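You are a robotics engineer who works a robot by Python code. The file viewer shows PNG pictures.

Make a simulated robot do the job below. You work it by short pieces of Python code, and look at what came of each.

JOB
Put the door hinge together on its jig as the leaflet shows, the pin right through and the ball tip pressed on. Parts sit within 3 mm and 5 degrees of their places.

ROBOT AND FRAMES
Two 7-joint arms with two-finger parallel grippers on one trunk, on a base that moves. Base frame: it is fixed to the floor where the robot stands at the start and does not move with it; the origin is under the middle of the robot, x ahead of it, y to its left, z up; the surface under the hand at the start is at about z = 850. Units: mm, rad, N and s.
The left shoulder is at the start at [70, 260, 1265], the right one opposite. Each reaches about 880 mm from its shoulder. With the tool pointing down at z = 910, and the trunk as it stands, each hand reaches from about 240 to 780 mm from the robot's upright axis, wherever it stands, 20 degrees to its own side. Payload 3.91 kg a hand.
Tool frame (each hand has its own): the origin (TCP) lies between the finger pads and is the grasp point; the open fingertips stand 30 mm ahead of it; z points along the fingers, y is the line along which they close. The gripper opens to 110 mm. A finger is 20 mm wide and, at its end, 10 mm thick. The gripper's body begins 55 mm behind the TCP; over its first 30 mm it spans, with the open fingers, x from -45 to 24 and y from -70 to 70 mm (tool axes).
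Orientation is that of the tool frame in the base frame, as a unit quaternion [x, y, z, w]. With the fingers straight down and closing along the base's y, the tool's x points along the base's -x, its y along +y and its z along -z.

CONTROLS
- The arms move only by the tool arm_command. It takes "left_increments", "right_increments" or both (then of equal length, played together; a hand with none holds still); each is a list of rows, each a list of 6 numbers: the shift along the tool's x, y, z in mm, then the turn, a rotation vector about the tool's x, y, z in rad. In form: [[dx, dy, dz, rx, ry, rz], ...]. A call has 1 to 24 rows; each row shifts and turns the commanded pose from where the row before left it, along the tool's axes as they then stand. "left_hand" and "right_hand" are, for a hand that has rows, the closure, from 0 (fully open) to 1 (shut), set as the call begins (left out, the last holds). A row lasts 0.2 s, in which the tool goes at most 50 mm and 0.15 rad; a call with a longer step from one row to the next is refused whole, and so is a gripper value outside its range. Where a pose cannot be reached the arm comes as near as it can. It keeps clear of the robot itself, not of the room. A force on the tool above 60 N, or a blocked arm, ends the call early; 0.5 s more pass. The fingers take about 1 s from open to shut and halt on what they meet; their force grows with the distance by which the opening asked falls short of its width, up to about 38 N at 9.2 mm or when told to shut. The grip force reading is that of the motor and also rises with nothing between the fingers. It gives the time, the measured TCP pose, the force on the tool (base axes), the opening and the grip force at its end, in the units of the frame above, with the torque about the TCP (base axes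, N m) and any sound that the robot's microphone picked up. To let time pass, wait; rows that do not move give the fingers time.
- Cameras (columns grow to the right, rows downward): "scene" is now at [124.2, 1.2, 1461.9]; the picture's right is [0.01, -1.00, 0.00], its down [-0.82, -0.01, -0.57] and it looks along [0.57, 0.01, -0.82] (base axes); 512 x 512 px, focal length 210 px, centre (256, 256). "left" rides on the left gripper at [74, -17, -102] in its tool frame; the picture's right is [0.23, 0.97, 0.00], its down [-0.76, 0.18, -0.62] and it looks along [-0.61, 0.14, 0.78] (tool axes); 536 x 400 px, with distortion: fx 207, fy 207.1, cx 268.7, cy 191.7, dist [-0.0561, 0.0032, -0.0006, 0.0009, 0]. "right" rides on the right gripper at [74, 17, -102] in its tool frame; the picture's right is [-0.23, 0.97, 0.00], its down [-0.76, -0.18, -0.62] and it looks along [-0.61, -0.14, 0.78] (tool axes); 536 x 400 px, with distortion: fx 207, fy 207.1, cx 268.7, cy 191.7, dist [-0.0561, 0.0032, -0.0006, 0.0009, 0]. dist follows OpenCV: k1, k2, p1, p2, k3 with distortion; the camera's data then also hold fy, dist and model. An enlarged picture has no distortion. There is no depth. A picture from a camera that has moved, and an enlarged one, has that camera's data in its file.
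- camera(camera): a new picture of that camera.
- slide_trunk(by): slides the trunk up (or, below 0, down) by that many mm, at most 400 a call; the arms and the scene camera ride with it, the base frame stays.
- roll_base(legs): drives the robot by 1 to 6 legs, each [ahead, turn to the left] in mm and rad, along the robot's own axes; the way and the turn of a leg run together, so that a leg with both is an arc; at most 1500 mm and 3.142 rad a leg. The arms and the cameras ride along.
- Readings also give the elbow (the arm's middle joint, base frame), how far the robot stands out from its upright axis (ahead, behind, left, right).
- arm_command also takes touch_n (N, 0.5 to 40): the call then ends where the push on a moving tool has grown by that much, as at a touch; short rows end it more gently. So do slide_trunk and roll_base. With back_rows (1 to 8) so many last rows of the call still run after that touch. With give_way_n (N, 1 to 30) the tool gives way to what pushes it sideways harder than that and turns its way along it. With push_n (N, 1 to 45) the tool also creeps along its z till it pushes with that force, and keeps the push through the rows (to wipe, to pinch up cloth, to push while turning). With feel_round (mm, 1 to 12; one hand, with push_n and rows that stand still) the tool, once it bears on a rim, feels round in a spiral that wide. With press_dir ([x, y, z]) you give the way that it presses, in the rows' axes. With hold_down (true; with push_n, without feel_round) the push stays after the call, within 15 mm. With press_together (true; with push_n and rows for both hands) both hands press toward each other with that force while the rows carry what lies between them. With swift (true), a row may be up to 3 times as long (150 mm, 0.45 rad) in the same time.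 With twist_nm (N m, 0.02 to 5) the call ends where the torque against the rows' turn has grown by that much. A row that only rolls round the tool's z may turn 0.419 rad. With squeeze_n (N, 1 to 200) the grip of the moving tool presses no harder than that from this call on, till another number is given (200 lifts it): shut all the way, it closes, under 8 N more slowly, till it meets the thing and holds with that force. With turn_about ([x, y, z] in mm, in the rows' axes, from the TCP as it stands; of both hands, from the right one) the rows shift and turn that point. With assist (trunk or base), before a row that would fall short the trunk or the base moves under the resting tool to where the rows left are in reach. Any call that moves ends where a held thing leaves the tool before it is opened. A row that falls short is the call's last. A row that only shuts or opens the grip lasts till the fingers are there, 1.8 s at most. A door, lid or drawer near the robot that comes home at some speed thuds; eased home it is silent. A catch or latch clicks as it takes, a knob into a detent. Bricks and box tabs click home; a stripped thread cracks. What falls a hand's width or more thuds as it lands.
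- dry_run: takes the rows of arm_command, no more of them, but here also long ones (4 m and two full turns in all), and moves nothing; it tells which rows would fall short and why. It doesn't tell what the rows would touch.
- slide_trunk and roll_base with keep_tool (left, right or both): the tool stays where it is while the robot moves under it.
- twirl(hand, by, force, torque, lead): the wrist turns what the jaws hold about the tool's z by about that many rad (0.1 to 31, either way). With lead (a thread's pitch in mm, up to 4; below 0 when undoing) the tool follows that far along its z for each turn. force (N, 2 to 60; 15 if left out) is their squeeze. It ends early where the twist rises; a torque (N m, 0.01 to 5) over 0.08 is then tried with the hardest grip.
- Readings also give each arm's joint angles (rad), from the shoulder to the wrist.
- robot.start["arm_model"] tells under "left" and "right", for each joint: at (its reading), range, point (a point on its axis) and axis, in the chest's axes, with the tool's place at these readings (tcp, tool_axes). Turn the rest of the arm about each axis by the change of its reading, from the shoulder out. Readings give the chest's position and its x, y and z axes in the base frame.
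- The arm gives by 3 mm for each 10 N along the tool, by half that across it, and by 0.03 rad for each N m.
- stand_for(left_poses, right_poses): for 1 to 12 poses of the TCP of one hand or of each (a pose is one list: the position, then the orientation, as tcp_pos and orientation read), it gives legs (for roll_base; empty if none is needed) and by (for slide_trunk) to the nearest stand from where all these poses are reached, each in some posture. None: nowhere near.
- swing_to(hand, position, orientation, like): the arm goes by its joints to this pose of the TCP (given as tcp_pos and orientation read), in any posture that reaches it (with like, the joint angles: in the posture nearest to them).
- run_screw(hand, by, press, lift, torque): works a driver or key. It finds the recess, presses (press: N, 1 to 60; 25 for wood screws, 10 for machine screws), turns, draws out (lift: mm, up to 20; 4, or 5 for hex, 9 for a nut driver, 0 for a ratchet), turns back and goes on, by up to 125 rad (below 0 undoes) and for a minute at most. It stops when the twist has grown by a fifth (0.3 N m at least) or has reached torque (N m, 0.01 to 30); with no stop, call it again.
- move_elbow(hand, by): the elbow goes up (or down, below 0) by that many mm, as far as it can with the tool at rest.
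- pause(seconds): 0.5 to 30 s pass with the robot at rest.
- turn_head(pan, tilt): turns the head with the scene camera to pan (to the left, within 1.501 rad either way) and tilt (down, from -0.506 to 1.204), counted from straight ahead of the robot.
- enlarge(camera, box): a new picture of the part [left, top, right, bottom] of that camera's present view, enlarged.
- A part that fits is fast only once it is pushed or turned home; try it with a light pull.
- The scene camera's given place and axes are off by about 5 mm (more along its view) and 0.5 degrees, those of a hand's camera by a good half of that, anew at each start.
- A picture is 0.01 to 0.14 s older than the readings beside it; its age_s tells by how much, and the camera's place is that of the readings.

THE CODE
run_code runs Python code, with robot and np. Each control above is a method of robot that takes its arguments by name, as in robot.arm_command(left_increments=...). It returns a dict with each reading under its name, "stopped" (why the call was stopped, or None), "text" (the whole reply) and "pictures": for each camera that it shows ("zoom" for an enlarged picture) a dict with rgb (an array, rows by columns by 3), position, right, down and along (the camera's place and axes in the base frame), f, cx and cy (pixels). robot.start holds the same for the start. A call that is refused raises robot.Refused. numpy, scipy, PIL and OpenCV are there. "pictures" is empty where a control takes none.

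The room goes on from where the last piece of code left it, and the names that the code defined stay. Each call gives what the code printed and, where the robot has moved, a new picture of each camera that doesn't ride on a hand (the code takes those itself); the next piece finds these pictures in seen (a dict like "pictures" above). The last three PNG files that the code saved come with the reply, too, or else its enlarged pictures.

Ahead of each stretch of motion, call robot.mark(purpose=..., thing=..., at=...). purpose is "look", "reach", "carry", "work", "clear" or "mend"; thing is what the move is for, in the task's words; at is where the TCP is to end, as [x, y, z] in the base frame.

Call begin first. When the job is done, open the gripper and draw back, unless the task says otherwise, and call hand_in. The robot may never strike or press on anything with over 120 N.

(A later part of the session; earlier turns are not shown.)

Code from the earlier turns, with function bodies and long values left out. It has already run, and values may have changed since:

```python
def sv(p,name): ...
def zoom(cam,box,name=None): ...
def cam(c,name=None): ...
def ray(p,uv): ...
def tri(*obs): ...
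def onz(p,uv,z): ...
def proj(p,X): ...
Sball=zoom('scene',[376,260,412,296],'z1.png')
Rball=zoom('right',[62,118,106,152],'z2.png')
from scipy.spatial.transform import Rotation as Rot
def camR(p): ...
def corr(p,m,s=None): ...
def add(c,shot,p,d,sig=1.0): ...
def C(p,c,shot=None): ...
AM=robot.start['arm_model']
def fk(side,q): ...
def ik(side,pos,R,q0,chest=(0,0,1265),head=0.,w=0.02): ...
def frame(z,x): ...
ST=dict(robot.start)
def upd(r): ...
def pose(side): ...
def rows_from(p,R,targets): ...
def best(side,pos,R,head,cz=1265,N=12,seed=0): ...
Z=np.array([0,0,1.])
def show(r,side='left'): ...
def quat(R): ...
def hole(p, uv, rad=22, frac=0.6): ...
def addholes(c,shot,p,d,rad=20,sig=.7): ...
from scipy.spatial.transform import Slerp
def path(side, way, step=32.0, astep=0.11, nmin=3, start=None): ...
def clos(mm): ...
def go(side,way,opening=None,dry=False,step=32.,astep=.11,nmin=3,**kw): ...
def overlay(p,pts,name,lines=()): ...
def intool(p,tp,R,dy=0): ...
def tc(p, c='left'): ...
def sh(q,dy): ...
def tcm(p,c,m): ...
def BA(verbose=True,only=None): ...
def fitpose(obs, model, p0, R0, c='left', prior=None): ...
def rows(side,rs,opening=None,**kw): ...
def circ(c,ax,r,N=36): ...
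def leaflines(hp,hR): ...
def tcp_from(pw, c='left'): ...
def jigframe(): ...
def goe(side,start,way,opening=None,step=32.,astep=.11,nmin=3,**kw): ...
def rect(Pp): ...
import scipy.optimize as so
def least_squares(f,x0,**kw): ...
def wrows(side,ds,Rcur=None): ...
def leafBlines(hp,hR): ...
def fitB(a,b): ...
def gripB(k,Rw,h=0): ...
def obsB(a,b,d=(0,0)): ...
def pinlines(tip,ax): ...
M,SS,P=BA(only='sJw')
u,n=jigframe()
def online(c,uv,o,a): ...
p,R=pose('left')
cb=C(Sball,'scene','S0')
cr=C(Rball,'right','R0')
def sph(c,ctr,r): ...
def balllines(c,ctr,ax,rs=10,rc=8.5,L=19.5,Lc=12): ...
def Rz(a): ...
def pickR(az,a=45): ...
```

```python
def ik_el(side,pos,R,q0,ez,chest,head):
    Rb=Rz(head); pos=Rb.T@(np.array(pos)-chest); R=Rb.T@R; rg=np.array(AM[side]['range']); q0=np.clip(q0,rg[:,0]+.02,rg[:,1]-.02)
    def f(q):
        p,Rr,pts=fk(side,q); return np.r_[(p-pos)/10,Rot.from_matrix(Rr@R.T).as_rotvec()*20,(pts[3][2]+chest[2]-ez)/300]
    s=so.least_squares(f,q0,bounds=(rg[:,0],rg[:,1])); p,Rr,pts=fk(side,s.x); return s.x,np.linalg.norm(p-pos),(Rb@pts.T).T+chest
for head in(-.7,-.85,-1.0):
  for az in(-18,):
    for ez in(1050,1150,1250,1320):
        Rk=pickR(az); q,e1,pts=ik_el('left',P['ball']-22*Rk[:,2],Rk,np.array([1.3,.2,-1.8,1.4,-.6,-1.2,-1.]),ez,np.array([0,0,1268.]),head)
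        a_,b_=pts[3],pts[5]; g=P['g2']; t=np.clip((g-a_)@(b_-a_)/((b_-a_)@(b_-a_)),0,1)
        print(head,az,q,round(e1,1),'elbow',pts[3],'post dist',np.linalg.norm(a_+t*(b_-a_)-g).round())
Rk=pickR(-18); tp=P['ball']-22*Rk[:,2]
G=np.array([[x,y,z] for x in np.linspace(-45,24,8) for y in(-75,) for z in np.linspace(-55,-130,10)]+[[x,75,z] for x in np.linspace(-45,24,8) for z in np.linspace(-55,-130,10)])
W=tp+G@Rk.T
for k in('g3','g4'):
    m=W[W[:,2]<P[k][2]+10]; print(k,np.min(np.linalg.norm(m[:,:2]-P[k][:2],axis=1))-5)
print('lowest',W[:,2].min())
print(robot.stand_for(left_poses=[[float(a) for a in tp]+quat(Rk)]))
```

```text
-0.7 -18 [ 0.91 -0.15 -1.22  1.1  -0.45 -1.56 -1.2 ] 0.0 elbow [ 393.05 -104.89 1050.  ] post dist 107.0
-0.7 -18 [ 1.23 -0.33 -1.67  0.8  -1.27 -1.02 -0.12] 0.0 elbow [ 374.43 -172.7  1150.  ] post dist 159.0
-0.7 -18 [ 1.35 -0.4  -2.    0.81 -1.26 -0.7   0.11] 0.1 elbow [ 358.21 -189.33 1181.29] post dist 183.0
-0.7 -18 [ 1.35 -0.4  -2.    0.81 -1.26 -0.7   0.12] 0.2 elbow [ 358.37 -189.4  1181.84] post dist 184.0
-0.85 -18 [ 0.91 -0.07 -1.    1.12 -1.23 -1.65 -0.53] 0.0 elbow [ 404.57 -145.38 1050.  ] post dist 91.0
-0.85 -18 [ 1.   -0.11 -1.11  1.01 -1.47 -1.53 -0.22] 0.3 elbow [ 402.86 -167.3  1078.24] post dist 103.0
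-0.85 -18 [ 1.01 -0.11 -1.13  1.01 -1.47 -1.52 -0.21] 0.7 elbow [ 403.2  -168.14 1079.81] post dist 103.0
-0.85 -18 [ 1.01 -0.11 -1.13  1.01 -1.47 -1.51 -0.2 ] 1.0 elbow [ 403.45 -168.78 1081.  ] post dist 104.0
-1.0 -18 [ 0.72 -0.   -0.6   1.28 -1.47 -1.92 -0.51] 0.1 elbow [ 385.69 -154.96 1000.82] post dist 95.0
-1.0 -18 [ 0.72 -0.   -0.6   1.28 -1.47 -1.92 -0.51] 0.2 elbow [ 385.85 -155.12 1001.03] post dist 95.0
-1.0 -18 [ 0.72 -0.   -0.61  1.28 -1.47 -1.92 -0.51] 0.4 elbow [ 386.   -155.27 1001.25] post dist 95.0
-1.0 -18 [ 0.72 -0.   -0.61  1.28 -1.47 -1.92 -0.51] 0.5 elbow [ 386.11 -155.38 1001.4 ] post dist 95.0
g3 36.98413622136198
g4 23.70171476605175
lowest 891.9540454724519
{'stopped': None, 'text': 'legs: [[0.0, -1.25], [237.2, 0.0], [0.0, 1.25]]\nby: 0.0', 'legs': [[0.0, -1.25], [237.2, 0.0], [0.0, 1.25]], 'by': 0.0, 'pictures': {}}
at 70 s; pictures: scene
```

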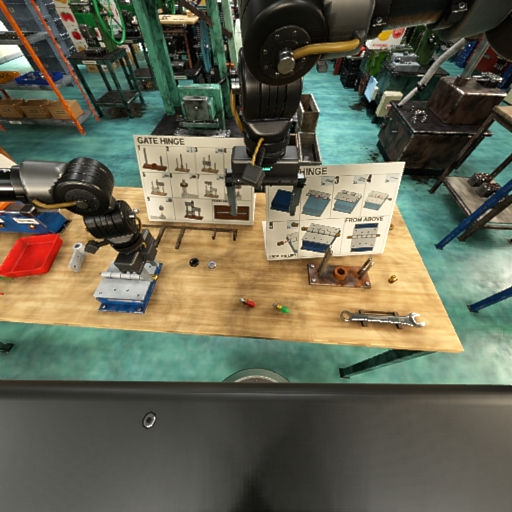

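```python
def pathN(side,way,N,start=None,step=32.,astep=.11):
    p0,R0=start if start is not None else pose(side)
    ps=np.array([p0]+[np.array(w[0],float) for w in way]); Rs=Rot.from_matrix(np.array([R0]+[w[1] for w in way]))
    seg=[max(np.linalg.norm(ps[i+1]-ps[i])/step,(Rs[i+1]*Rs[i].inv()).magnitude()/astep,1e-3) for i in range(len(way))]
    s=np.r_[0,np.cumsum(seg)]
    from scipy.interpolate import PchipInterpolator
    f=PchipInterpolator(s,ps) if len(way)>1 else (lambda t:ps[0]+(ps[1]-ps[0])*t/s[-1])
    sl=Slerp(s,Rs); w=np.ones(N); w[0]=.55; w[-1]=.4; w[-2]=.8
    ts=np.clip(np.cumsum(w)/w.sum()*s[-1],0,s[-1]); T=[(f(t),sl(t).as_matrix()) for t in ts]
    rs=rows_from(p0,R0,T); a=np.array(rs); print(side,'max step',np.linalg.norm(a[:,:3],axis=1).max().round(1),np.linalg.norm(a[:,3:],axis=1).max().round(3))
    return rs,T
H1=-0.72; Rk=pickR(-18); tp=P['ball']-22*Rk[:,2]
RkR=Rz(-H1)@Rk; tpR=Rz(-H1)@tp; print(tpR)
hov=np.array([555,-45,1075.])
pl,Rl_=pose('left'); pr,Rr_=pose('right')
Rpark=Rz(-0.6)@Rr_
sl=Slerp([0,1],Rot.from_matrix(np.array([Rl_,RkR])))
wl=[(pl+[15,-60,60],sl(.2).as_matrix()),(hov,RkR)]; wr=[((385,-330,1175),Rpark)]
rl,Tl=pathN('left',wl,15); rr,Tr=pathN('right',wr,15)
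ext=rows_from(hov,RkR,[(tpR-40*RkR[:,2]+60*Z,RkR),(tpR-25*RkR[:,2]+15*Z,RkR),(tpR,RkR)])
print(robot.dry_run(left_increments=rl+ext,right_increments=rr+[[0.]*6]*3)['text'])
q=np.array(ST['left_joint angles'])
for p_,R_ in Tl[::2]+[(tpR-40*RkR[:,2]+60*Z,RkR),(tpR,RkR)]:
    q,e1,e2,pts=ik('left',p_,R_,q,chest=np.array([0,0,1268.])); print(q,round(e1,1),pts[3],Rz(H1)@pts[3])
```

```text
[624.89 -37.56 884.88]
left max step 33.0 0.098
right max step 23.9 0.044
left hand would fall short: row 15 (row 15: the arm would meet the robot's body; short by 13.0 mm and 0.035 rad; another posture of the arm reaches the last pose; with assist the robot looks for a place from which the rows are in reach)
[ 1.75  0.77 -1.97  2.13 -1.29 -0.06  1.24] 0.0 [ 359.97  501.31 1309.19] [ 601.18  139.53 1309.19]
[ 1.85  0.6  -1.94  2.19 -1.38 -0.04  1.32] 0.0 [ 389.52  449.12 1346.44] [ 588.99   80.81 1346.44]
[ 1.88  0.41 -1.93  2.17 -1.44 -0.05  1.34] 0.0 [ 414.95  382.67 1367.92] [ 564.29   14.08 1367.92]
[ 1.92  0.21 -1.95  2.11 -1.47 -0.06  1.3 ] 0.0 [ 426.5   310.71 1387.91] [ 525.52  -47.63 1387.91]
[ 1.97  0.02 -1.98  2.   -1.47 -0.07  1.21] 0.0 [ 423.56  238.47 1404.36] [ 475.68 -100.   1404.36]
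[ 2.   -0.16 -2.02  1.85 -1.47 -0.09  1.07] 0.0 [ 411.32  171.64 1408.6 ] [ 422.41 -142.18 1408.6 ]
[ 2.01 -0.34 -2.07  1.65 -1.44 -0.12  0.87] 0.0 [ 391.46  109.5  1402.56] [ 366.51 -175.8  1402.56]
[ 1.96 -0.4  -2.05  1.5  -1.47 -0.19  0.71] 1.8 [ 386.97   86.52 1384.33] [ 347.98 -190.12 1384.33]
[ 1.6  -0.4  -2.03  1.13 -1.47 -0.5   0.45] 0.4 [ 407.49   86.35 1265.31] [ 363.29 -203.78 1265.31]
[ 1.39 -0.4  -2.1   0.85 -1.26 -0.62  0.21] 0.0 [ 399.04   87.2  1191.02] [ 357.5  -197.56 1191.02]
at 70 s; pictures: scene
```

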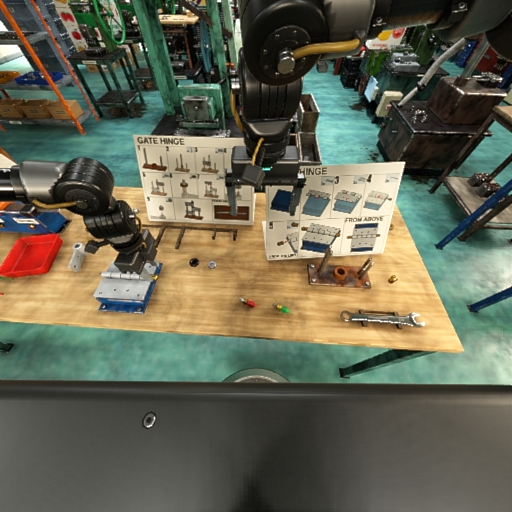

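```python
for H1,hov in((-0.72,(565,0,1075)),(-0.76,(565,5,1075)),(-0.8,(565,20,1075))):
    hov=np.array(hov,float); RkR=Rz(-H1)@Rk; tpR=Rz(-H1)@tp
    sl=Slerp([0,1],Rot.from_matrix(np.array([Rl_,RkR])))
    wl=[(pl+[15,-60,60],sl(.2).as_matrix()),(hov,RkR)]
    rl,Tl=pathN('left',wl,14); rr,Tr=pathN('right',wr,14)
    ex=[(tpR-40*RkR[:,2]+100*Z,RkR),(tpR-35*RkR[:,2]+50*Z,RkR),(tpR-25*RkR[:,2]+15*Z,RkR),(tpR,RkR)]
    print(H1,robot.dry_run(left_increments=rl+rows_from(hov,RkR,ex),right_increments=rr+[[0.]*6]*4)['text'])
    q=np.array(ST['left_joint angles'])
    for p_,R_ in Tl[::2]+ex: q,e1,e2,pts=ik('left',p_,R_,q,chest=np.array([0,0,1268.]))
    print(q,round(e1,1),Rz(H1)@pts[3])
```

```text
left max step 33.1 0.107
right max step 25.7 0.047
-0.72 every row is in reach
[ 1.39 -0.4  -2.1   0.85 -1.26 -0.62  0.21] 0.0 [ 357.5  -197.55 1191.01]
left max step 32.5 0.105
right max step 25.7 0.047
-0.76 every row is in reach
[ 1.46 -0.4  -2.27  0.95 -1.24 -0.47  0.38] 0.0 [ 355.15 -213.41 1210.66]
left max step 31.9 0.103
right max step 25.7 0.047
-0.8 every row is in reach
[ 1.52 -0.4  -2.4   1.05 -1.2  -0.37  0.52] 0.0 [ 351.14 -228.28 1228.02]
at 70 s; pictures: scene
```

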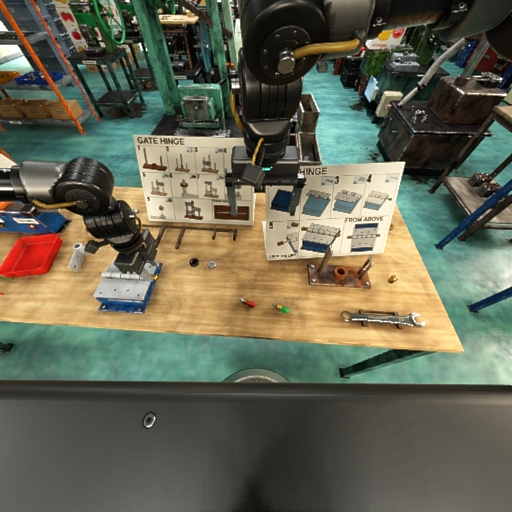

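```python
robot.mark(purpose='reach',thing='ball tip',at=[float(a) for a in tp])
r=upd(robot.arm_command(left_increments=rl,right_increments=rr,left_hand=clos(44))); show(r); show(r,'right'); print(r['left_elbow'],r['right_elbow'],r['stands out'])
if r['stopped'] is None:
    r=upd(robot.roll_base(legs=[[0,H1]])); show(r); print(r['robot x, y, heading'],r['left_elbow'],r['right_tcp_pos'])
L31=cam('left','l.png'); R31=cam('right','r.png')
```

```text
t 73.5 stopped None
left [565.0, 17.9, 1078.1] [0.897, 0.224, 0.37, -0.092] F [-1.0, 1.0, 0.0] T [-0.05, -0.02, -0.01] open 43.7 0.1 q [2.107, -0.375, -2.26, 1.66, -1.267, -0.068, 0.86] chest [-0.2, 0.3, 1267.9]
  > left joints allow a turn about the tool's z of: [0.0, -2.094]
  > right joints allow a turn about the tool's z of: [5.76, -0.175]
t 73.5 stopped None
right [383.5, -329.3, 1176.9] [0.294, 0.956, 0.0, 0.001] F [-0.2, 0.7, -0.3] T [0.0, 0.02, -0.01] open 110.2 0.1 q [2.508, 0.855, -2.169, 2.332, -1.286, 0.522, -2.745] chest [-0.2, 0.3, 1267.9]
  > left joints allow a turn about the tool's z of: [0.0, -2.094]
  > right joints allow a turn about the tool's z of: [5.76, -0.175]
[373.4, 96.6, 1425.7] [245.5, -528.8, 1474.0] [605.0, 284.0, 334.0, 607.0]
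t 77.0 stopped None
left [403.9, -395.8, 1077.0] [0.913, -0.146, 0.376, 0.06] F [-0.3, -0.2, -0.5] T [-0.02, 0.0, -0.03] open 43.7 0.1 q [2.007, -0.312, -2.131, 1.627, -1.435, -0.159, 0.812] chest [0.5, 0.8, 1267.7]
[2.3, -2.8, -0.808] [358.6, -205.9, 1402.2] [27.6, -505.9, 1175.6]
at 77 s; pictures: scene, l.png, r.png
```

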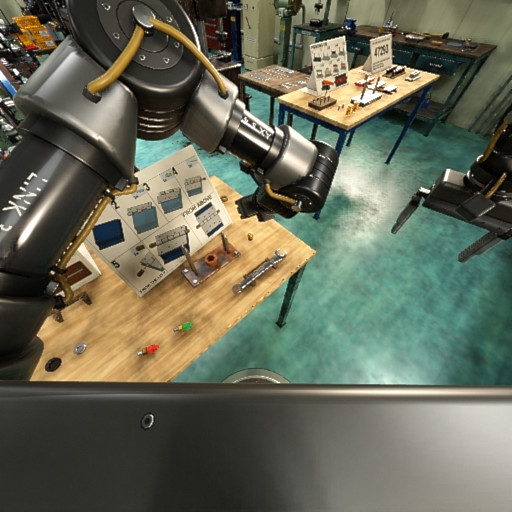

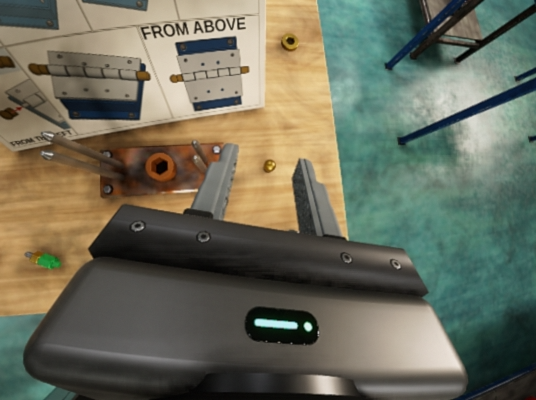

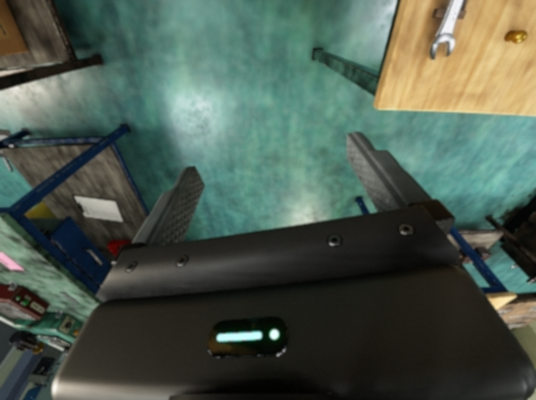

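```python
L31b=zoom('left',[248,148,292,182],'z1.png'); L31g=zoom('left',[30,110,230,210],'z2.png'); S31=zoom('scene',[175,215,270,295],'z3.png')
R31b=zoom('right',[494,20,536,54])
for c_,nm in((C(L31b,'left'),'L'),(C(S31,'scene'),'S'),(C(R31b,'right'),'R')): print(nm,proj(c_,P['ball']))
```

```text
L [290.64 202.31]
S [408.9  149.38]
R [272.11 237.25]
at 77 s; pictures: z1.png, z2.png, z3.png
```

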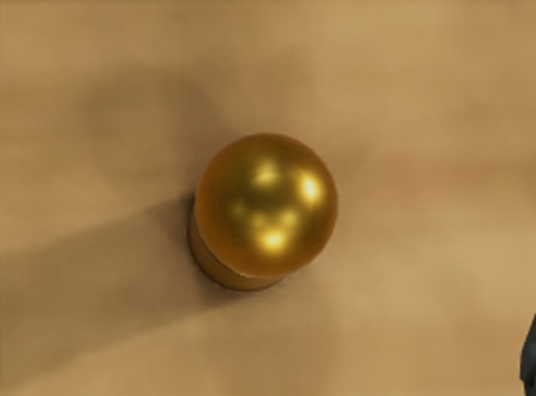

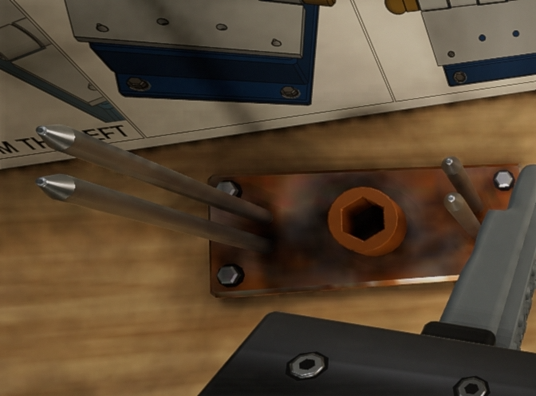

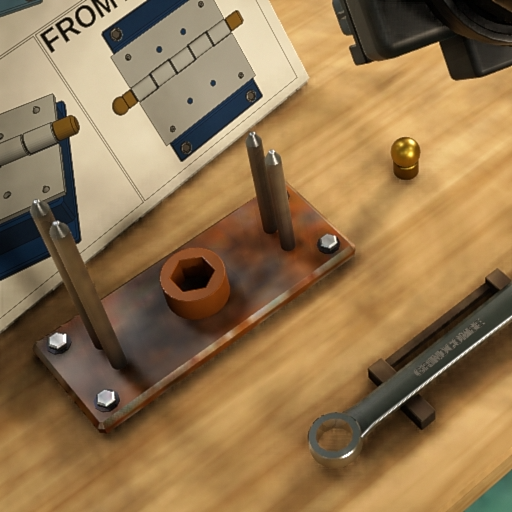

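```python
sv(R31b,'z1.png')
S31b=zoom('scene',[237,224,263,250],'z2.png')
```

```text
at 77 s; pictures: z1.png, z2.png
```

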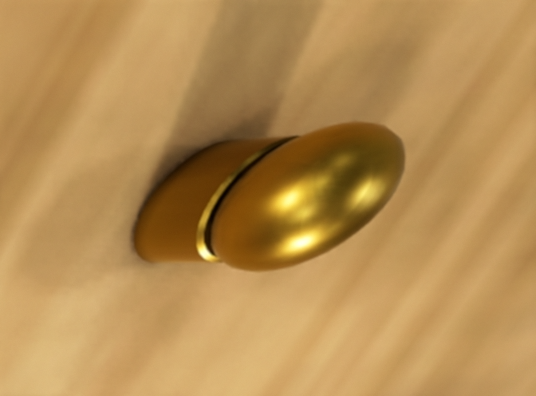

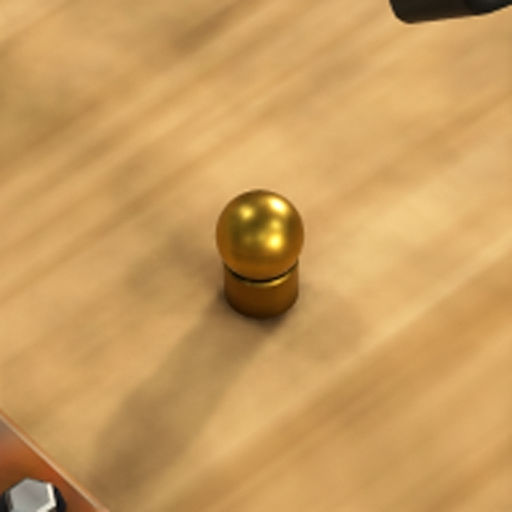

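```python
add('left','L31',L31b,dict(ball=(267,204.5)),1.5)
add('right','R31',R31b,dict(ball=(308,196)),3)
add('scene','S31',S31b,dict(ball=(260,234)),2)
add('left','L31',L31g,dict(g1=(39,130),g2=(40,182),g3=(448,161),g4=(450,198),gb2=(229,275),gb4=(504,180)))
add('scene','S31',S31,dict(g1=(37,202),g2=(56,223),g3=(252,134),g4=(273,153),gb1=(57,341),gb2=(106,399),gb3=(329,242)))
M,SS,P=BA(only='gbs')
ballc=P['ball'].copy()
cl=C(L31b,'left','L31'); print('sphere r',71.5/cl['f']*((ballc-cl['position'])@cl['along']))
overlay(C(S31b,'scene','S31'),[],'z1.png',balllines(C(S31b,'scene','S31'),ballc,-Z,10.3,8.9,19.5,12.5))
```

```text
rms 0.5231060098674857 fing [0.47 0.93 0.25]
scene [-2.4  -4.67 -2.89] [0.04 0.23 0.03]
left [ 1.31 -1.2  -7.32] [-0.11 -0.   -0.26]
right [-0.28 -1.58 -3.32] [-0.22  0.04 -0.23]
L0 [0.27 0.92 0.25] [0.   0.01 0.06]
L1 [-0.28 -0.37 -0.27] [ 0.03  0.01 -0.06]
L17 [ 0.2  -1.12  1.08] [ 0.    0.01 -0.01]
L19 [ 0.   -0.16 -0.94] [ 0.01  0.   -0.  ]
L2 [-0.13  1.08 -1.15] [-0.01 -0.03  0.  ]
L23 [ 0.52 -0.47 -0.16] [ 0.01  0.02 -0.01]
L3 [-0.15 -0.03 -0.11] [ 0.   -0.01  0.  ]
L31 [-0.04 -0.07 -0.52] [-0.02 -0.04  0.02]
L5 [-0.11 -0.14  0.46] [-0.02  0.01 -0.01]
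L6 [-0.82 -0.57  0.54] [ 0.02 -0.   -0.02]
L8 [-0.65  0.15  0.23] [-0.01 -0.   -0.  ]
R0 [ 0.03 -0.38 -0.35] [ 0.    0.02 -0.03]
R31 [-0.06  0.19  0.25] [-0.02 -0.02  0.01]
S0 [-0.01 -0.03  0.06] [-0.02 -0.01  0.04]
S20 [-0.06 -0.01 -0.01] [-0.   -0.01 -0.01]
S23 [ 0.1  -0.08 -0.16] [ 0.02 -0.   -0.  ]
S31 [ 0.11 -0.02  0.05] [ 0.01  0.03 -0.02]
S8 [-0.21  0.01  0.02] [-0.01 -0.01 -0.  ]
bNL [358.39 462.19 863.51] [0.4  0.4  1.05]
bNR [352.73 352.12 863.49] [0.38 0.41 1.06]
ball [ 459.33 -440.78  871.28] [0.92 0.86 1.66]
g1 [ 488.97 -204.17 1005.33] [0.74 0.64 1.14]
g2 [ 470.18 -203.14 1005.21] [0.72 0.64 1.14]
g3 [ 481.53 -335.66  957.44] [0.86 0.71 1.34]
g4 [ 462.56 -334.68  957.42] [0.82 0.71 1.34]
gb1 [ 507.84 -185.39  865.51] [0.87 0.69 1.47]
gb2 [ 453.87 -182.32  865.44] [0.75 0.65 1.46]
gb3 [ 443.76 -354.21  865.5 ] [0.86 0.92 1.47]
sFL [487.28 456.76 899.13] [0.38 0.31 0.85]
sFR [480.86 343.09 899.17] [0.37 0.31 0.85]
sNL [387.91 462.35 899.09] [0.38 0.34 0.86]
sNR [381.51 348.69 899.06] [0.35 0.34 0.86]
sphere r 10.336856464739979
at 77 s; pictures: z1.png
```

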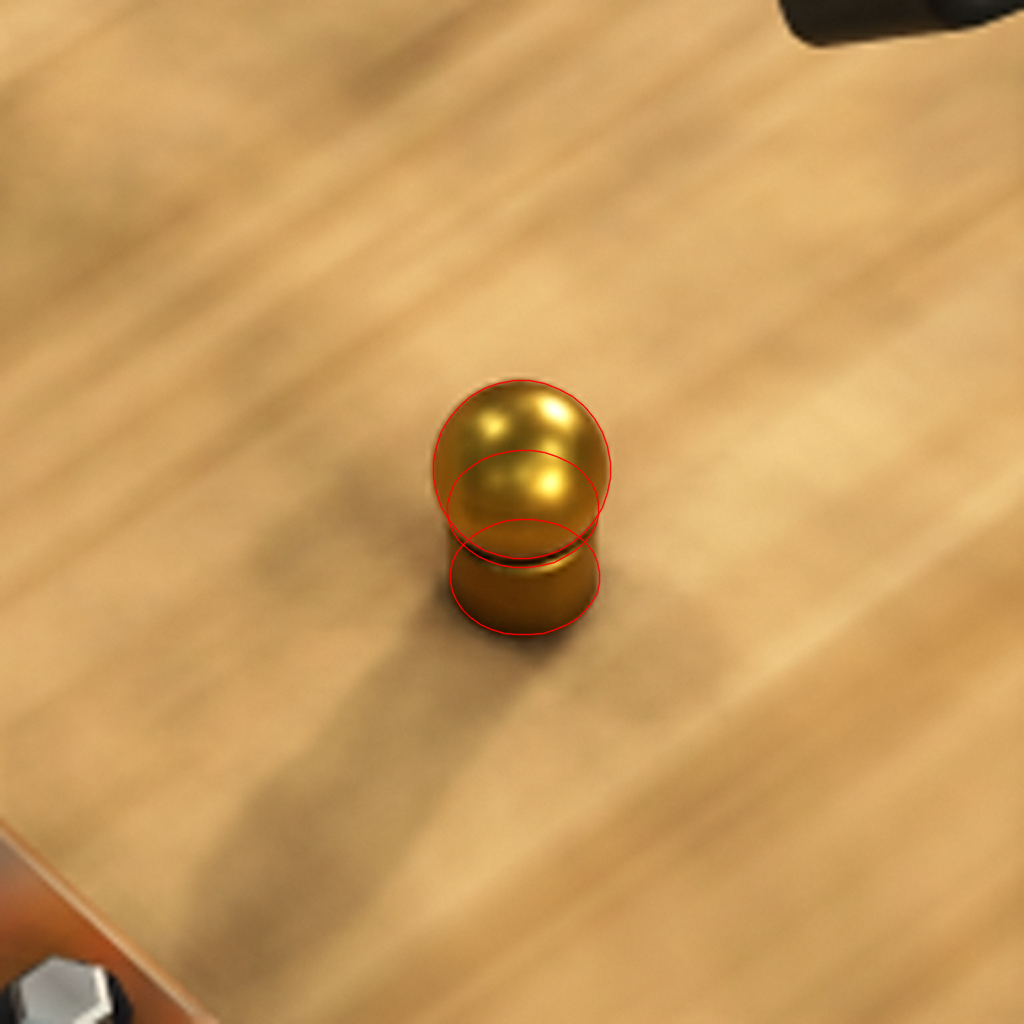

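```python
tp=ballc-19.5*Rk[:,2]
pe,Re=tcp_from(C(L31,'left','L31')); print(pe,pose('left')[0],tp)
robot.mark(purpose='reach',thing='ball tip',at=[float(a) for a in tp])
r=goe('left',(pe,Re),[(tp-38*Rk[:,2]+95*Z+[0,8,0],Rk),(tp-26*Rk[:,2]+18*Z,Rk)],step=24,opening=36)
print(ST['left_elbow'])
L32=cam('left','l.png'); L32b=zoom('left',[228,130,308,190],'z1.png'); S32=zoom('scene',[175,195,285,295],'z2.png')
```

```text
[ 404.66 -394.94 1076.64] [ 403.9 -395.8 1077. ] [ 446.21 -436.52  885.07]
t 79.3 stopped None
left [428.8, -431.0, 921.5] [0.913, -0.146, 0.376, 0.06] F [-1.1, -0.3, 0.7] T [0.03, 0.0, 0.0] open 35.9 0.1 q [1.602, -0.363, -2.276, 1.204, -1.323, -0.398, 0.602] chest [1.7, -0.6, 1264.5]
  > left joints allow a turn about the tool's z of: [3.665, -2.443]
[360.7, -228.3, 1258.9]
at 79 s; pictures: scene, l.png, z1.png, z2.png
```

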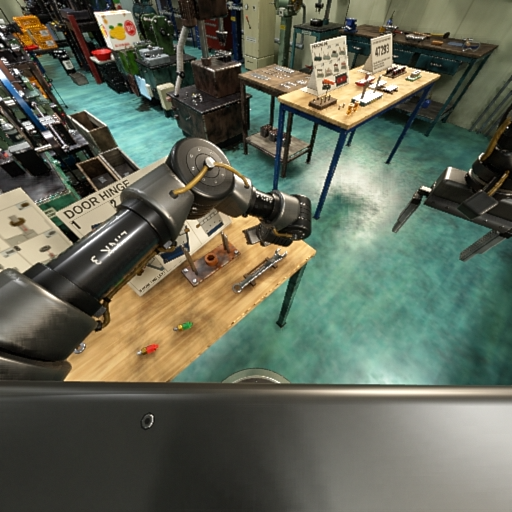

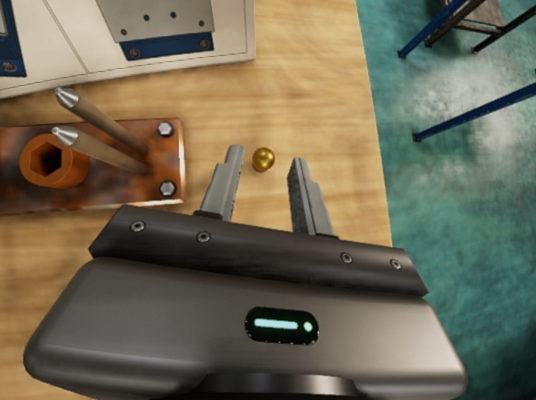

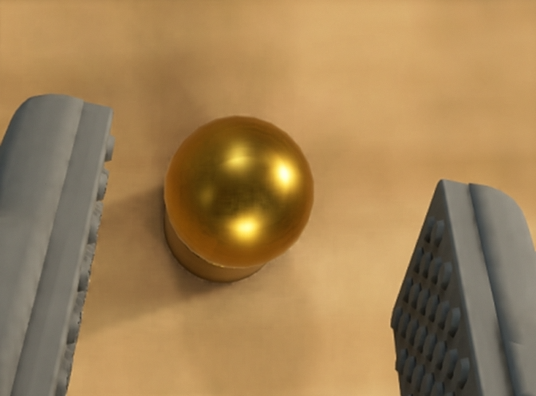

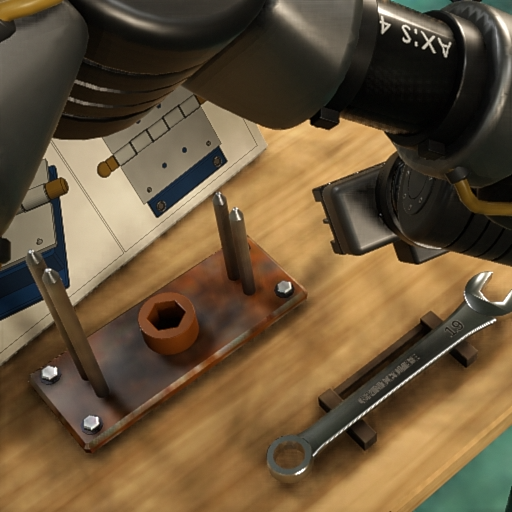

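```python
def fitsphere(c,edge,r=10.33):
    D=np.array([ray(c,e)[1] for e in edge]); v=np.linalg.lstsq(D,np.ones(len(D)),rcond=None)[0]
    ca=1/np.linalg.norm(v); d=v*ca; dist=r/np.sqrt(1-ca*ca)
    return np.array(c['position'])+d*dist,d,dist
def rim(p,c0,r0,angs,w=8):
    from scipy.ndimage import map_coordinates,gaussian_filter1d
    im=np.asarray(p['rgb']).astype(float); out=[]
    for a in np.radians(angs):
        d=np.array([np.cos(a),np.sin(a)]); rr=np.arange(r0-w,r0+w,.25)
        v=np.array([map_coordinates(im[:,:,k],[c0[1]+rr*d[1],c0[0]+rr*d[0]],order=1) for k in range(3)])
        g=np.linalg.norm(gaussian_filter1d(v,3,axis=1,order=1),axis=0); out.append(np.array(c0)+d*rr[np.argmax(g)])
    return out
e32=rim(L32b,(239,191),75,np.arange(-180,70,10))
X,d,dist=fitsphere(tcm(L32b,'left',M['left']),e32); p,R=pose('left'); print('ball in tool',X,'world',p+R@X,ballc)
Xw=fitsphere(C(L32b,'left'),e32)[0]; print(Xw)
tgt=p+R@X-19.5*Rk[:,2]; tgt[2]+=(ballc[2]-(p+R@X)[2])*.3; print(tgt-p)
r=go('left',[(tgt-8*Rk[:,2]+2*Z,Rk),(tgt,Rk)],step=10,touch_n=4,opening=30)
L33b=zoom('left',[228,130,308,190],'z1.png'); R33=cam('right','r.png')
```

```text
ball in tool [-13.52  -0.19  58.93] world [ 459.17 -440.75  870.14] [ 459.33 -440.78  871.28]
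[ 458.09 -441.16  870.88]
[ 17.26  -5.49 -37.23]
t 81.3 stopped None
left [445.3, -437.1, 884.3] [0.912, -0.141, 0.38, 0.059] F [0.5, 0.0, 0.6] T [0.03, -0.02, -0.01] open 29.7 0.1 q [1.459, -0.325, -2.208, 1.033, -1.302, -0.534, 0.44] chest [0.4, -0.3, 1268.1]
  > left joints allow a turn about the tool's z of: [3.491, -5.934]
at 81 s; pictures: scene, z1.png, r.png
```

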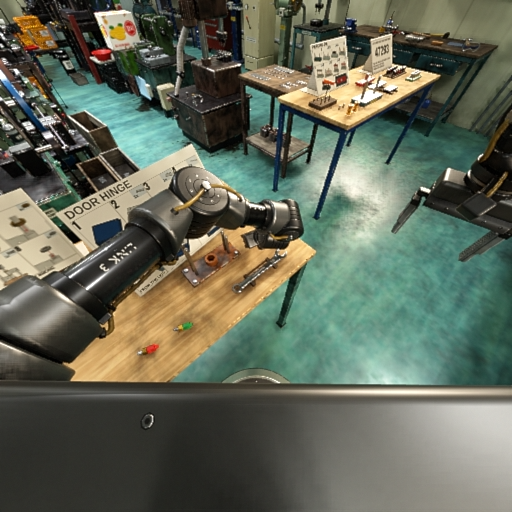

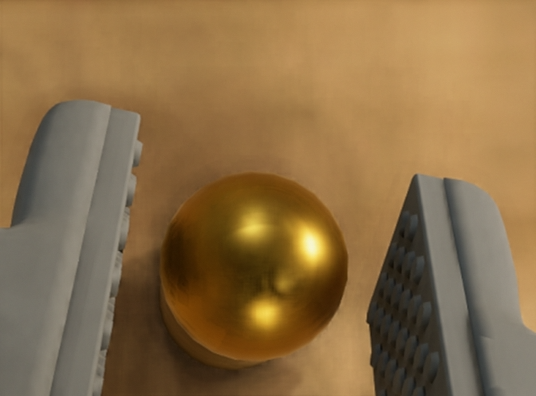

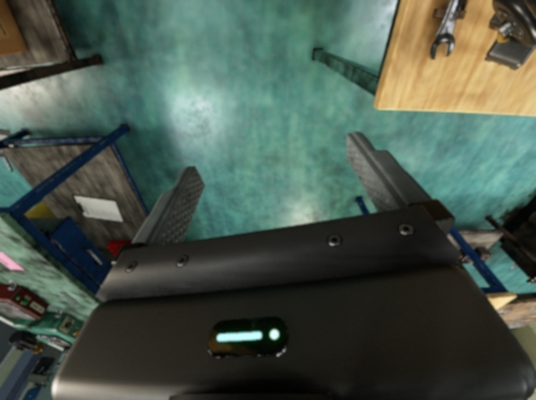

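```python
e33=rim(L33b,(254,267),93.5,np.arange(-170,60,10))
X,d,dist=fitsphere(tcm(L33b,'left',M['left']),e33); print('ball in tool',X)
r=rows('left',[[0,float(np.clip(X[1],-2,2)),0,0,0,0],[0]*6,[0]*6,[0]*6],opening=0)
L34b=zoom('left',[228,130,308,190],'z1.png'); pick_pose=pose('left'); ball_ax=pick_pose[1].T@(-Z); print(ball_ax)
```

```text
ball in tool [-0.74 -0.43 20.4 ]
t 82.7 stopped None
left [445.8, -436.6, 884.1] [0.912, -0.141, 0.38, 0.059] F [-0.4, -0.1, -0.2] T [-0.01, 0.0, -0.01] open 18.0 38.0 q [1.459, -0.323, -2.21, 1.037, -1.3, -0.534, 0.44] chest [0.0, -0.3, 1268.1]
  > left joints allow a turn about the tool's z of: [3.491, -5.934]
[-0.71 -0.    0.7 ]
at 83 s; pictures: scene, z1.png
```

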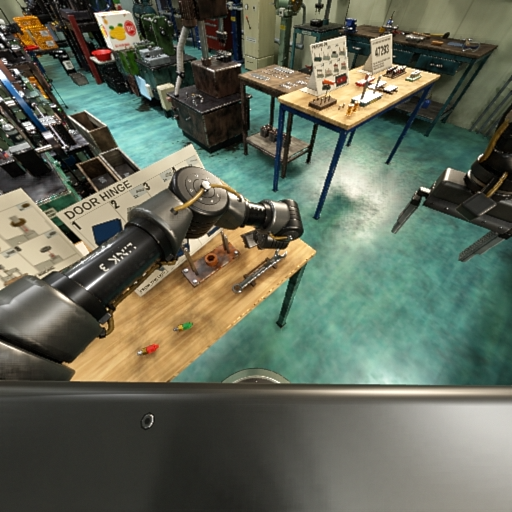

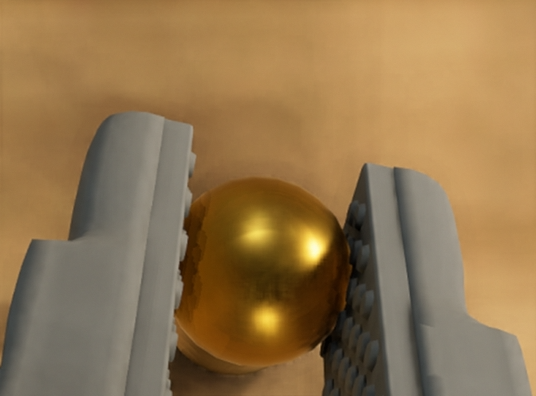

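```python
p,R=pose('left')
robot.mark(purpose='carry',thing='ball tip',at=[450,535,916])
hovW=np.array([404,-393,1075.])
r=go('left',[(p-4*Rk[:,2]+22*Z,Rk),(p-30*Rk[:,2]+95*Z+[0,8,0],Rk),(hovW,Rk)],step=28)
L35b=zoom('left',[228,130,308,190],'z1.png')
u,n=jigframe(); RJ=np.array([n,u,Z]).T
kJ=(P['sNL']+P['sNR']+P['sFL']+P['sFR'])/4+9.5*n; kJ[2]=P['JB2'][2]+5.75; print(kJ)
ab=np.arctan2(-ball_ax[0],ball_ax[2])
Rpress=frame(-u*np.cos(ab)-Z*np.sin(ab),-Z); print(Rpress@ball_ax)
ball_hp=np.array([-0.74,0,20.4])
def Lpose(gap,off=np.zeros(3)): return kJ+(75+gap+19.5)*u+off-Rpress@ball_hp   # gap: mouth to knuckle face
ar=np.radians(48); Rback=frame(u*np.sin(ar)-Z*np.cos(ar),Z)
def Rpose(gap,off=np.zeros(3)): return kJ-(75+21.5+gap)*u+off-Rback@np.array([10,0,30.])
hnow=ST['robot x, y, heading'][2]
def plan2(h2,hn):
    D=Rz(hn-h2)   # targets as they would stand to the robot now
    pl,Rl_=pose('left'); pr,Rr_=pose('right'); Di=D.T
    sl=Slerp([0,1],Rot.from_matrix(np.array([Di@Rl_,Rpress]))); sr=Slerp([0,1],Rot.from_matrix(np.array([Di@Rr_,Rback])))
    wl=[(np.array([480,400,1050.]),sl(.6).as_matrix()),(Lpose(42,[0,0,35]),Rpress),(Lpose(36),Rpress)]
    wr=[(np.array([425,20,1130.]),sr(.62).as_matrix()),(Rpose(45,[0,0,55]),Rback),(Rpose(22,[0,0,8]),Rback)]
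    wl=[(D@a,D@b) for a,b in wl]; wr=[(D@a,D@b) for a,b in wr]
    rl,Tl=pathN('left',wl,22); rr,Tr=pathN('right',wr,22)
    return rl,rr,Tl,Tr,D
for h2 in(0.05,.12,.2):
    rl,rr,Tl,Tr,D=plan2(h2,hnow)
    el=rows_from(*Tl[-1],[(D@Lpose(-5),D@Rpress)]); er=rows_from(*Tr[-1],[(D@Rpose(-12),D@Rback)])
    print(h2,robot.dry_run(left_increments=rl+el,right_increments=rr+er)['text'])
```

```text
t 85.2 stopped None
left [404.7, -393.0, 1075.7] [0.912, -0.145, 0.379, 0.062] F [0.3, 0.4, -1.1] T [0.01, 0.02, -0.01] open 18.0 37.5 q [2.059, -0.344, -2.199, 1.662, -1.354, -0.119, 0.855] chest [0.0, -0.8, 1267.6]
  > left joints allow a turn about the tool's z of: [0.349, -2.094]
yaw from u, v 3.226007580267634 3.223822410598699 99.5143087755442
[443.88 402.19 901.94]
[-0.06 -1.   -0.  ]
left max step 33.0 0.1
right max step 34.0 0.078
0.05 every row is in reach
left max step 30.3 0.093
right max step 32.2 0.085
0.12 every row is in reach
left max step 28.7 0.089
right max step 30.3 0.094
0.2 every row is in reach
at 85 s; pictures: scene, z1.png
```

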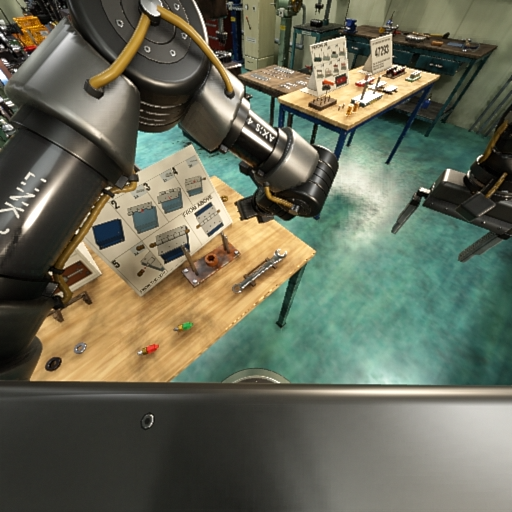

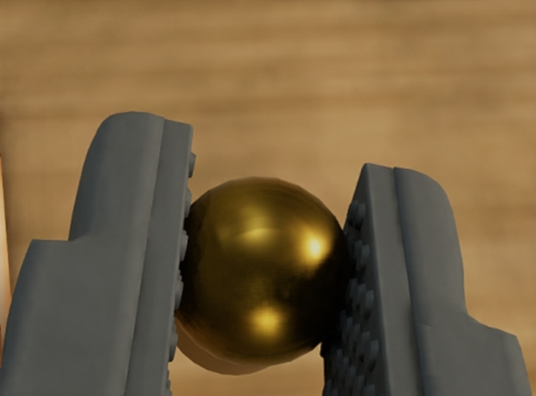

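```python
r=upd(robot.roll_base(legs=[[0,float(0.1-hnow)]])); show(r); print(r['robot x, y, heading'],r['right_tcp_pos'],r['left_elbow'],r['right_elbow'])
S36=zoom('scene',[105,255,205,345],'z1.png')
```

```text
t 88.9 stopped None
left [558.5, 71.1, 1076.3] [0.884, 0.267, 0.367, -0.11] F [0.6, -0.1, -1.0] T [-0.03, -0.01, 0.03] open 18.0 37.7 q [1.995, -0.305, -2.115, 1.635, -1.454, -0.175, 0.82] chest [0.1, -1.8, 1267.2]
[1.2, -1.0, 0.089] [411.9, -294.9, 1174.2] [387.0, 156.4, 1399.1] [290.9, -504.6, 1474.8]
at 89 s; pictures: scene, z1.png
```

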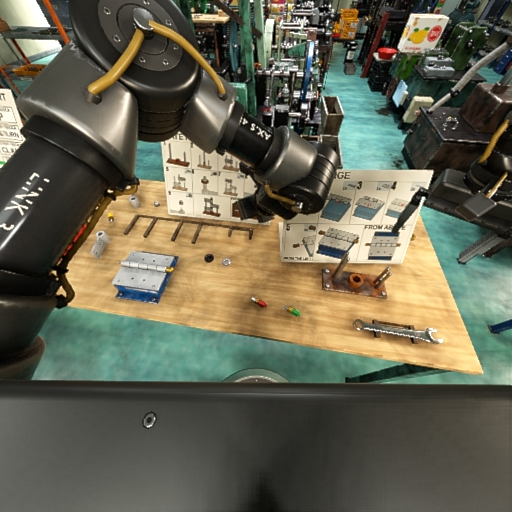

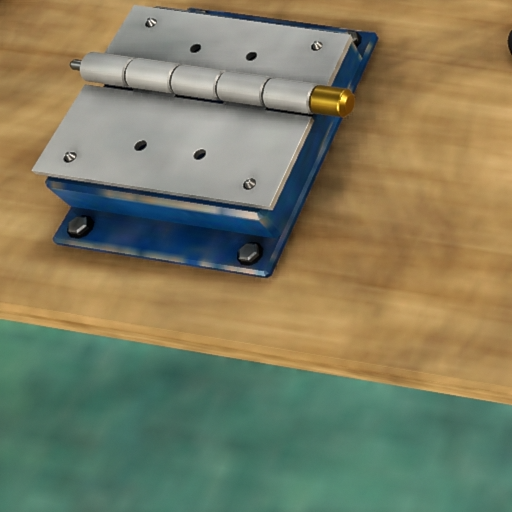

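```python
cs=C(S36,'scene')
for k,uv in(('sFL',(150,20.5)),('sFR',(317,44)),('sNL',(69,155)),('sNR',(249,182)),('JB2',(140,145.5)),('JB3',(199.5,154)),('JA2',(195.5,48)),('JA3',(251,56))): print(k,onz(cs,uv,P[k][2])-P[k])
pl,Rl_=pose('left'); pr,Rr_=pose('right')
sl=Slerp([0,1],Rot.from_matrix(np.array([Rl_,Rpress]))); sr=Slerp([0,1],Rot.from_matrix(np.array([Rr_,Rback])))
wl=[(np.array([480,400,1050.]),sl(.6).as_matrix()),(Lpose(44,[0,0,35]),Rpress),(Lpose(38),Rpress)]
wr=[(np.array([425,20,1130.]),sr(.66).as_matrix()),(Rpose(35,[0,0,40]),Rback)]
rl,Tl=pathN('left',wl,21); rr,Tr=pathN('right',wr,21)
print(Tl[-1][0],Tr[-1][0],robot.dry_run(left_increments=rl,right_increments=rr)['text'])
for side,T in(('left',Tl),('right',Tr)):
    q=np.array(ST[side+'_joint angles'])
    for p_,R_ in T[::4]:
        q,e1,e2,pts=ik(side,p_,R_,q,chest=np.array([0,0,1268.]),head=.089); print(side,p_,q,round(e1,1),pts[3])
```

```text
sFL [ 0.02 -0.47  0.  ]
sFR [-0.27 -0.84  0.  ]
sNL [-0.21 -0.42  0.  ]
sNR [-0.02 -0.24  0.  ]
JB2 [0.52 0.93 0.  ]
JB3 [0.72 0.69 0.  ]
JA2 [0.68 0.63 0.  ]
JA3 [0.36 0.75 0.  ]
left max step 32.8 0.101
right max step 33.0 0.087
[452.17 549.34 915.91] [434.85 241.96 954.59] every row is in reach
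left [ 553.82   88.84 1076.23] [ 2.   -0.24 -2.1   1.7  -1.44 -0.17  0.85] 0.0 [ 389.83  179.55 1405.68]
left [ 522.45  211.52 1071.79] [ 2.02  0.25 -2.06  2.   -1.29 -0.14  0.85] 0.0 [ 381.86  361.02 1417.92]
left [ 496.13  323.35 1061.22] [ 2.01  0.71 -2.06  2.01 -1.15  0.03  0.61] 0.0 [ 308.13  513.74 1385.74]
left [ 474.89  427.1  1043.89] [ 1.98  1.   -2.11  1.77 -1.1   0.37  0.33] 0.0 [ 233.14  586.86 1343.97]
left [456.38 534.8  989.8 ] [ 1.83  1.02 -2.31  1.22 -1.04  0.91  0.02] 0.0 [ 235.3   592.44 1304.47]
left [452.17 549.34 915.91] [ 1.54  0.91 -2.35  0.9  -0.86  1.23  0.04] 0.0 [ 269.6   570.93 1239.72]
right [ 412.64 -276.6  1174.04] [ 2.47  0.83 -2.14  2.32 -1.25  0.53 -2.67] 0.0 [ 297.98 -498.11 1473.01]
right [ 417.87 -149.06 1164.19] [ 2.28  0.67 -1.98  2.25 -0.98  0.51 -2.14] 0.0 [ 357.16 -441.63 1464.74]
right [ 422.78  -31.87 1142.77] [ 2.08  0.51 -1.88  2.18 -0.78  0.32 -1.73] 0.0 [ 410.58 -383.9  1429.31]
right [ 427.36   74.55 1107.89] [ 1.9   0.32 -1.83  2.06 -0.66  0.08 -1.49] 0.0 [ 450.84 -311.06 1380.  ]
right [ 431.65  171.57 1033.02] [ 1.67  0.11 -1.86  1.86 -0.54 -0.15 -1.46] 0.0 [ 470.62 -231.07 1297.1 ]
right [434.85 241.96 954.59] [ 1.45 -0.04 -1.92  1.61 -0.39 -0.26 -1.52] 0.0 [ 459.98 -174.65 1212.26]
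at 89 s; pictures: scene
```

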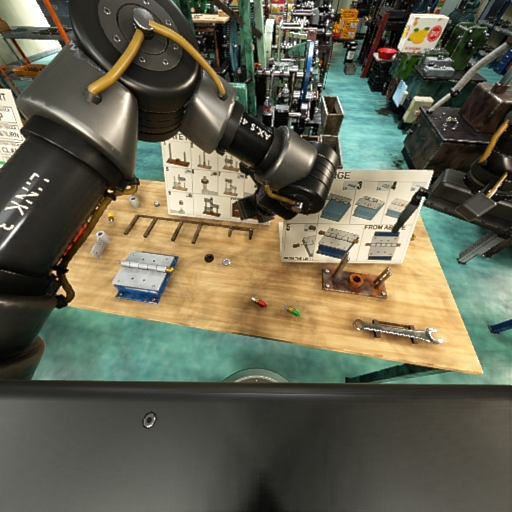

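```python
robot.mark(purpose='carry',thing='ball tip',at=[float(a) for a in Lpose(38)])
r=upd(robot.arm_command(left_increments=rl,right_increments=rr,right_hand=clos(3))); show(r); show(r,'right'); print(r['left_elbow'],r['right_elbow'])
L37=cam('left','l.png'); R37=cam('right','r.png'); S37=zoom('scene',[85,215,215,320],'z1.png')
```

```text
t 94.3 stopped None
left [452.4, 551.8, 913.4] [0.674, 0.634, -0.277, 0.261] F [0.6, 1.0, -0.2] T [0.0, 0.01, 0.0] open 18.4 38.7 q [1.499, 0.869, -2.3, 0.81, -0.991, 1.25, -0.094] chest [0.9, 0.4, 1269.8]
  > left joints allow a turn about the tool's z of: [3.316, -3.491]
  > right joints allow a turn about the tool's z of: [5.236, -1.92]
t 94.3 stopped None
right [435.8, 243.9, 952.8] [0.665, 0.626, 0.296, -0.279] F [-0.7, 0.1, 0.3] T [0.0, 0.01, 0.03] open 2.3 0.2 q [1.443, -0.042, -1.923, 1.604, -0.38, -0.26, -1.524] chest [0.9, 0.4, 1269.8]
  > left joints allow a turn about the tool's z of: [3.316, -3.491]
  > right joints allow a turn about the tool's z of: [5.236, -1.92]
[277.3, 561.6, 1232.5] [460.7, -173.6, 1213.1]
at 94 s; pictures: scene, l.png, r.png, z1.png
```

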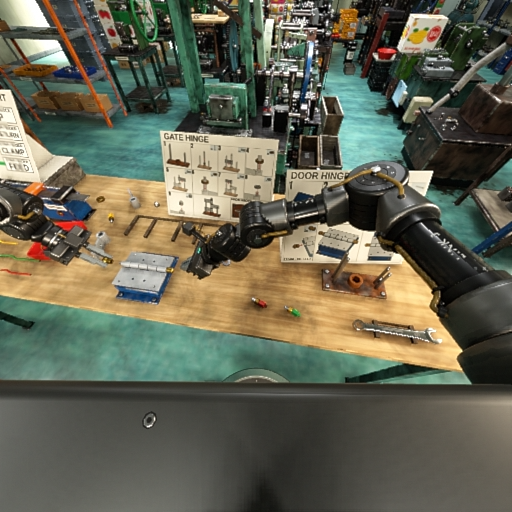

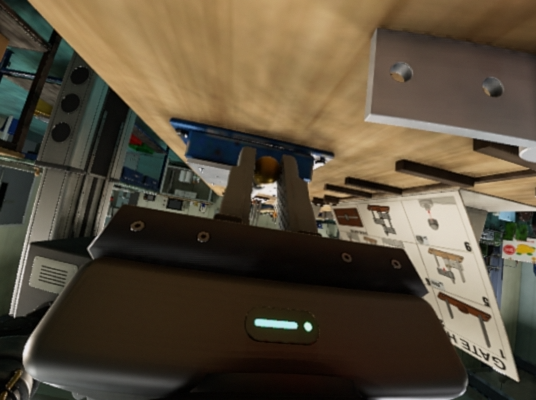

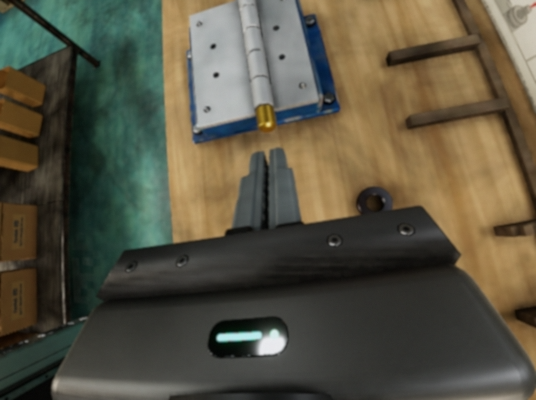

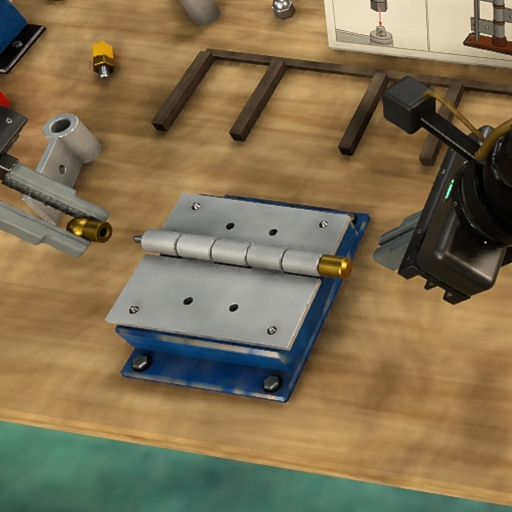

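```python
S37b=zoom('scene',[94,250,130,286],'z1.png'); L37a=zoom('left',[165,105,345,225],'z2.png'); L37b=zoom('left',[228,140,308,200],'z3.png')
```

```text
at 94 s; pictures: z1.png, z2.png, z3.png
```

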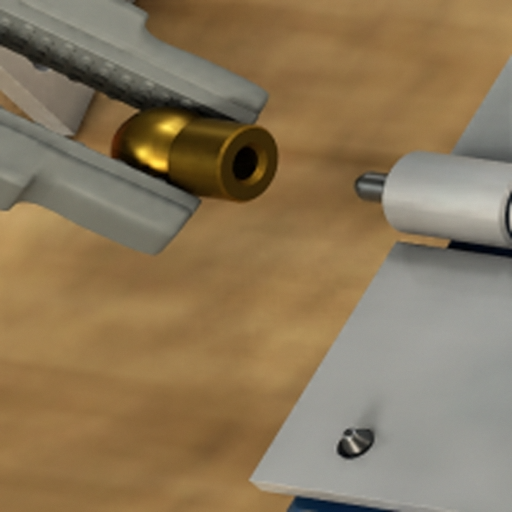

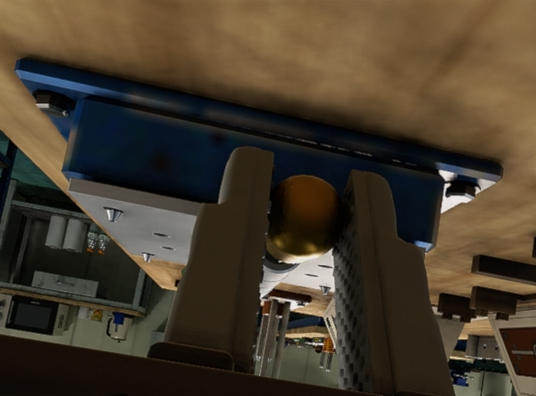

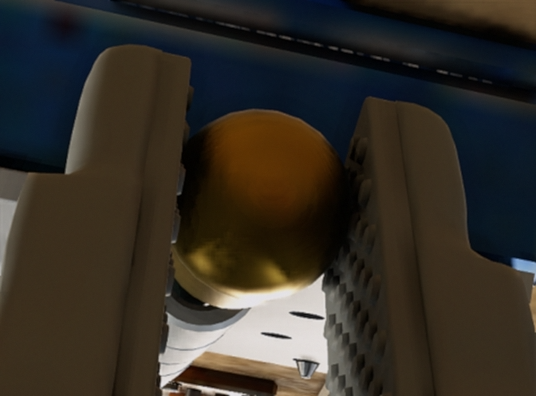

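```python
R37a=zoom('right',[175,0,355,150],'z1.png'); R37b=zoom('right',[220,95,320,185],'z2.png'); S37c=zoom('scene',[105,245,185,305],'z3.png')
```

```text
at 94 s; pictures: z1.png, z2.png, z3.png
```

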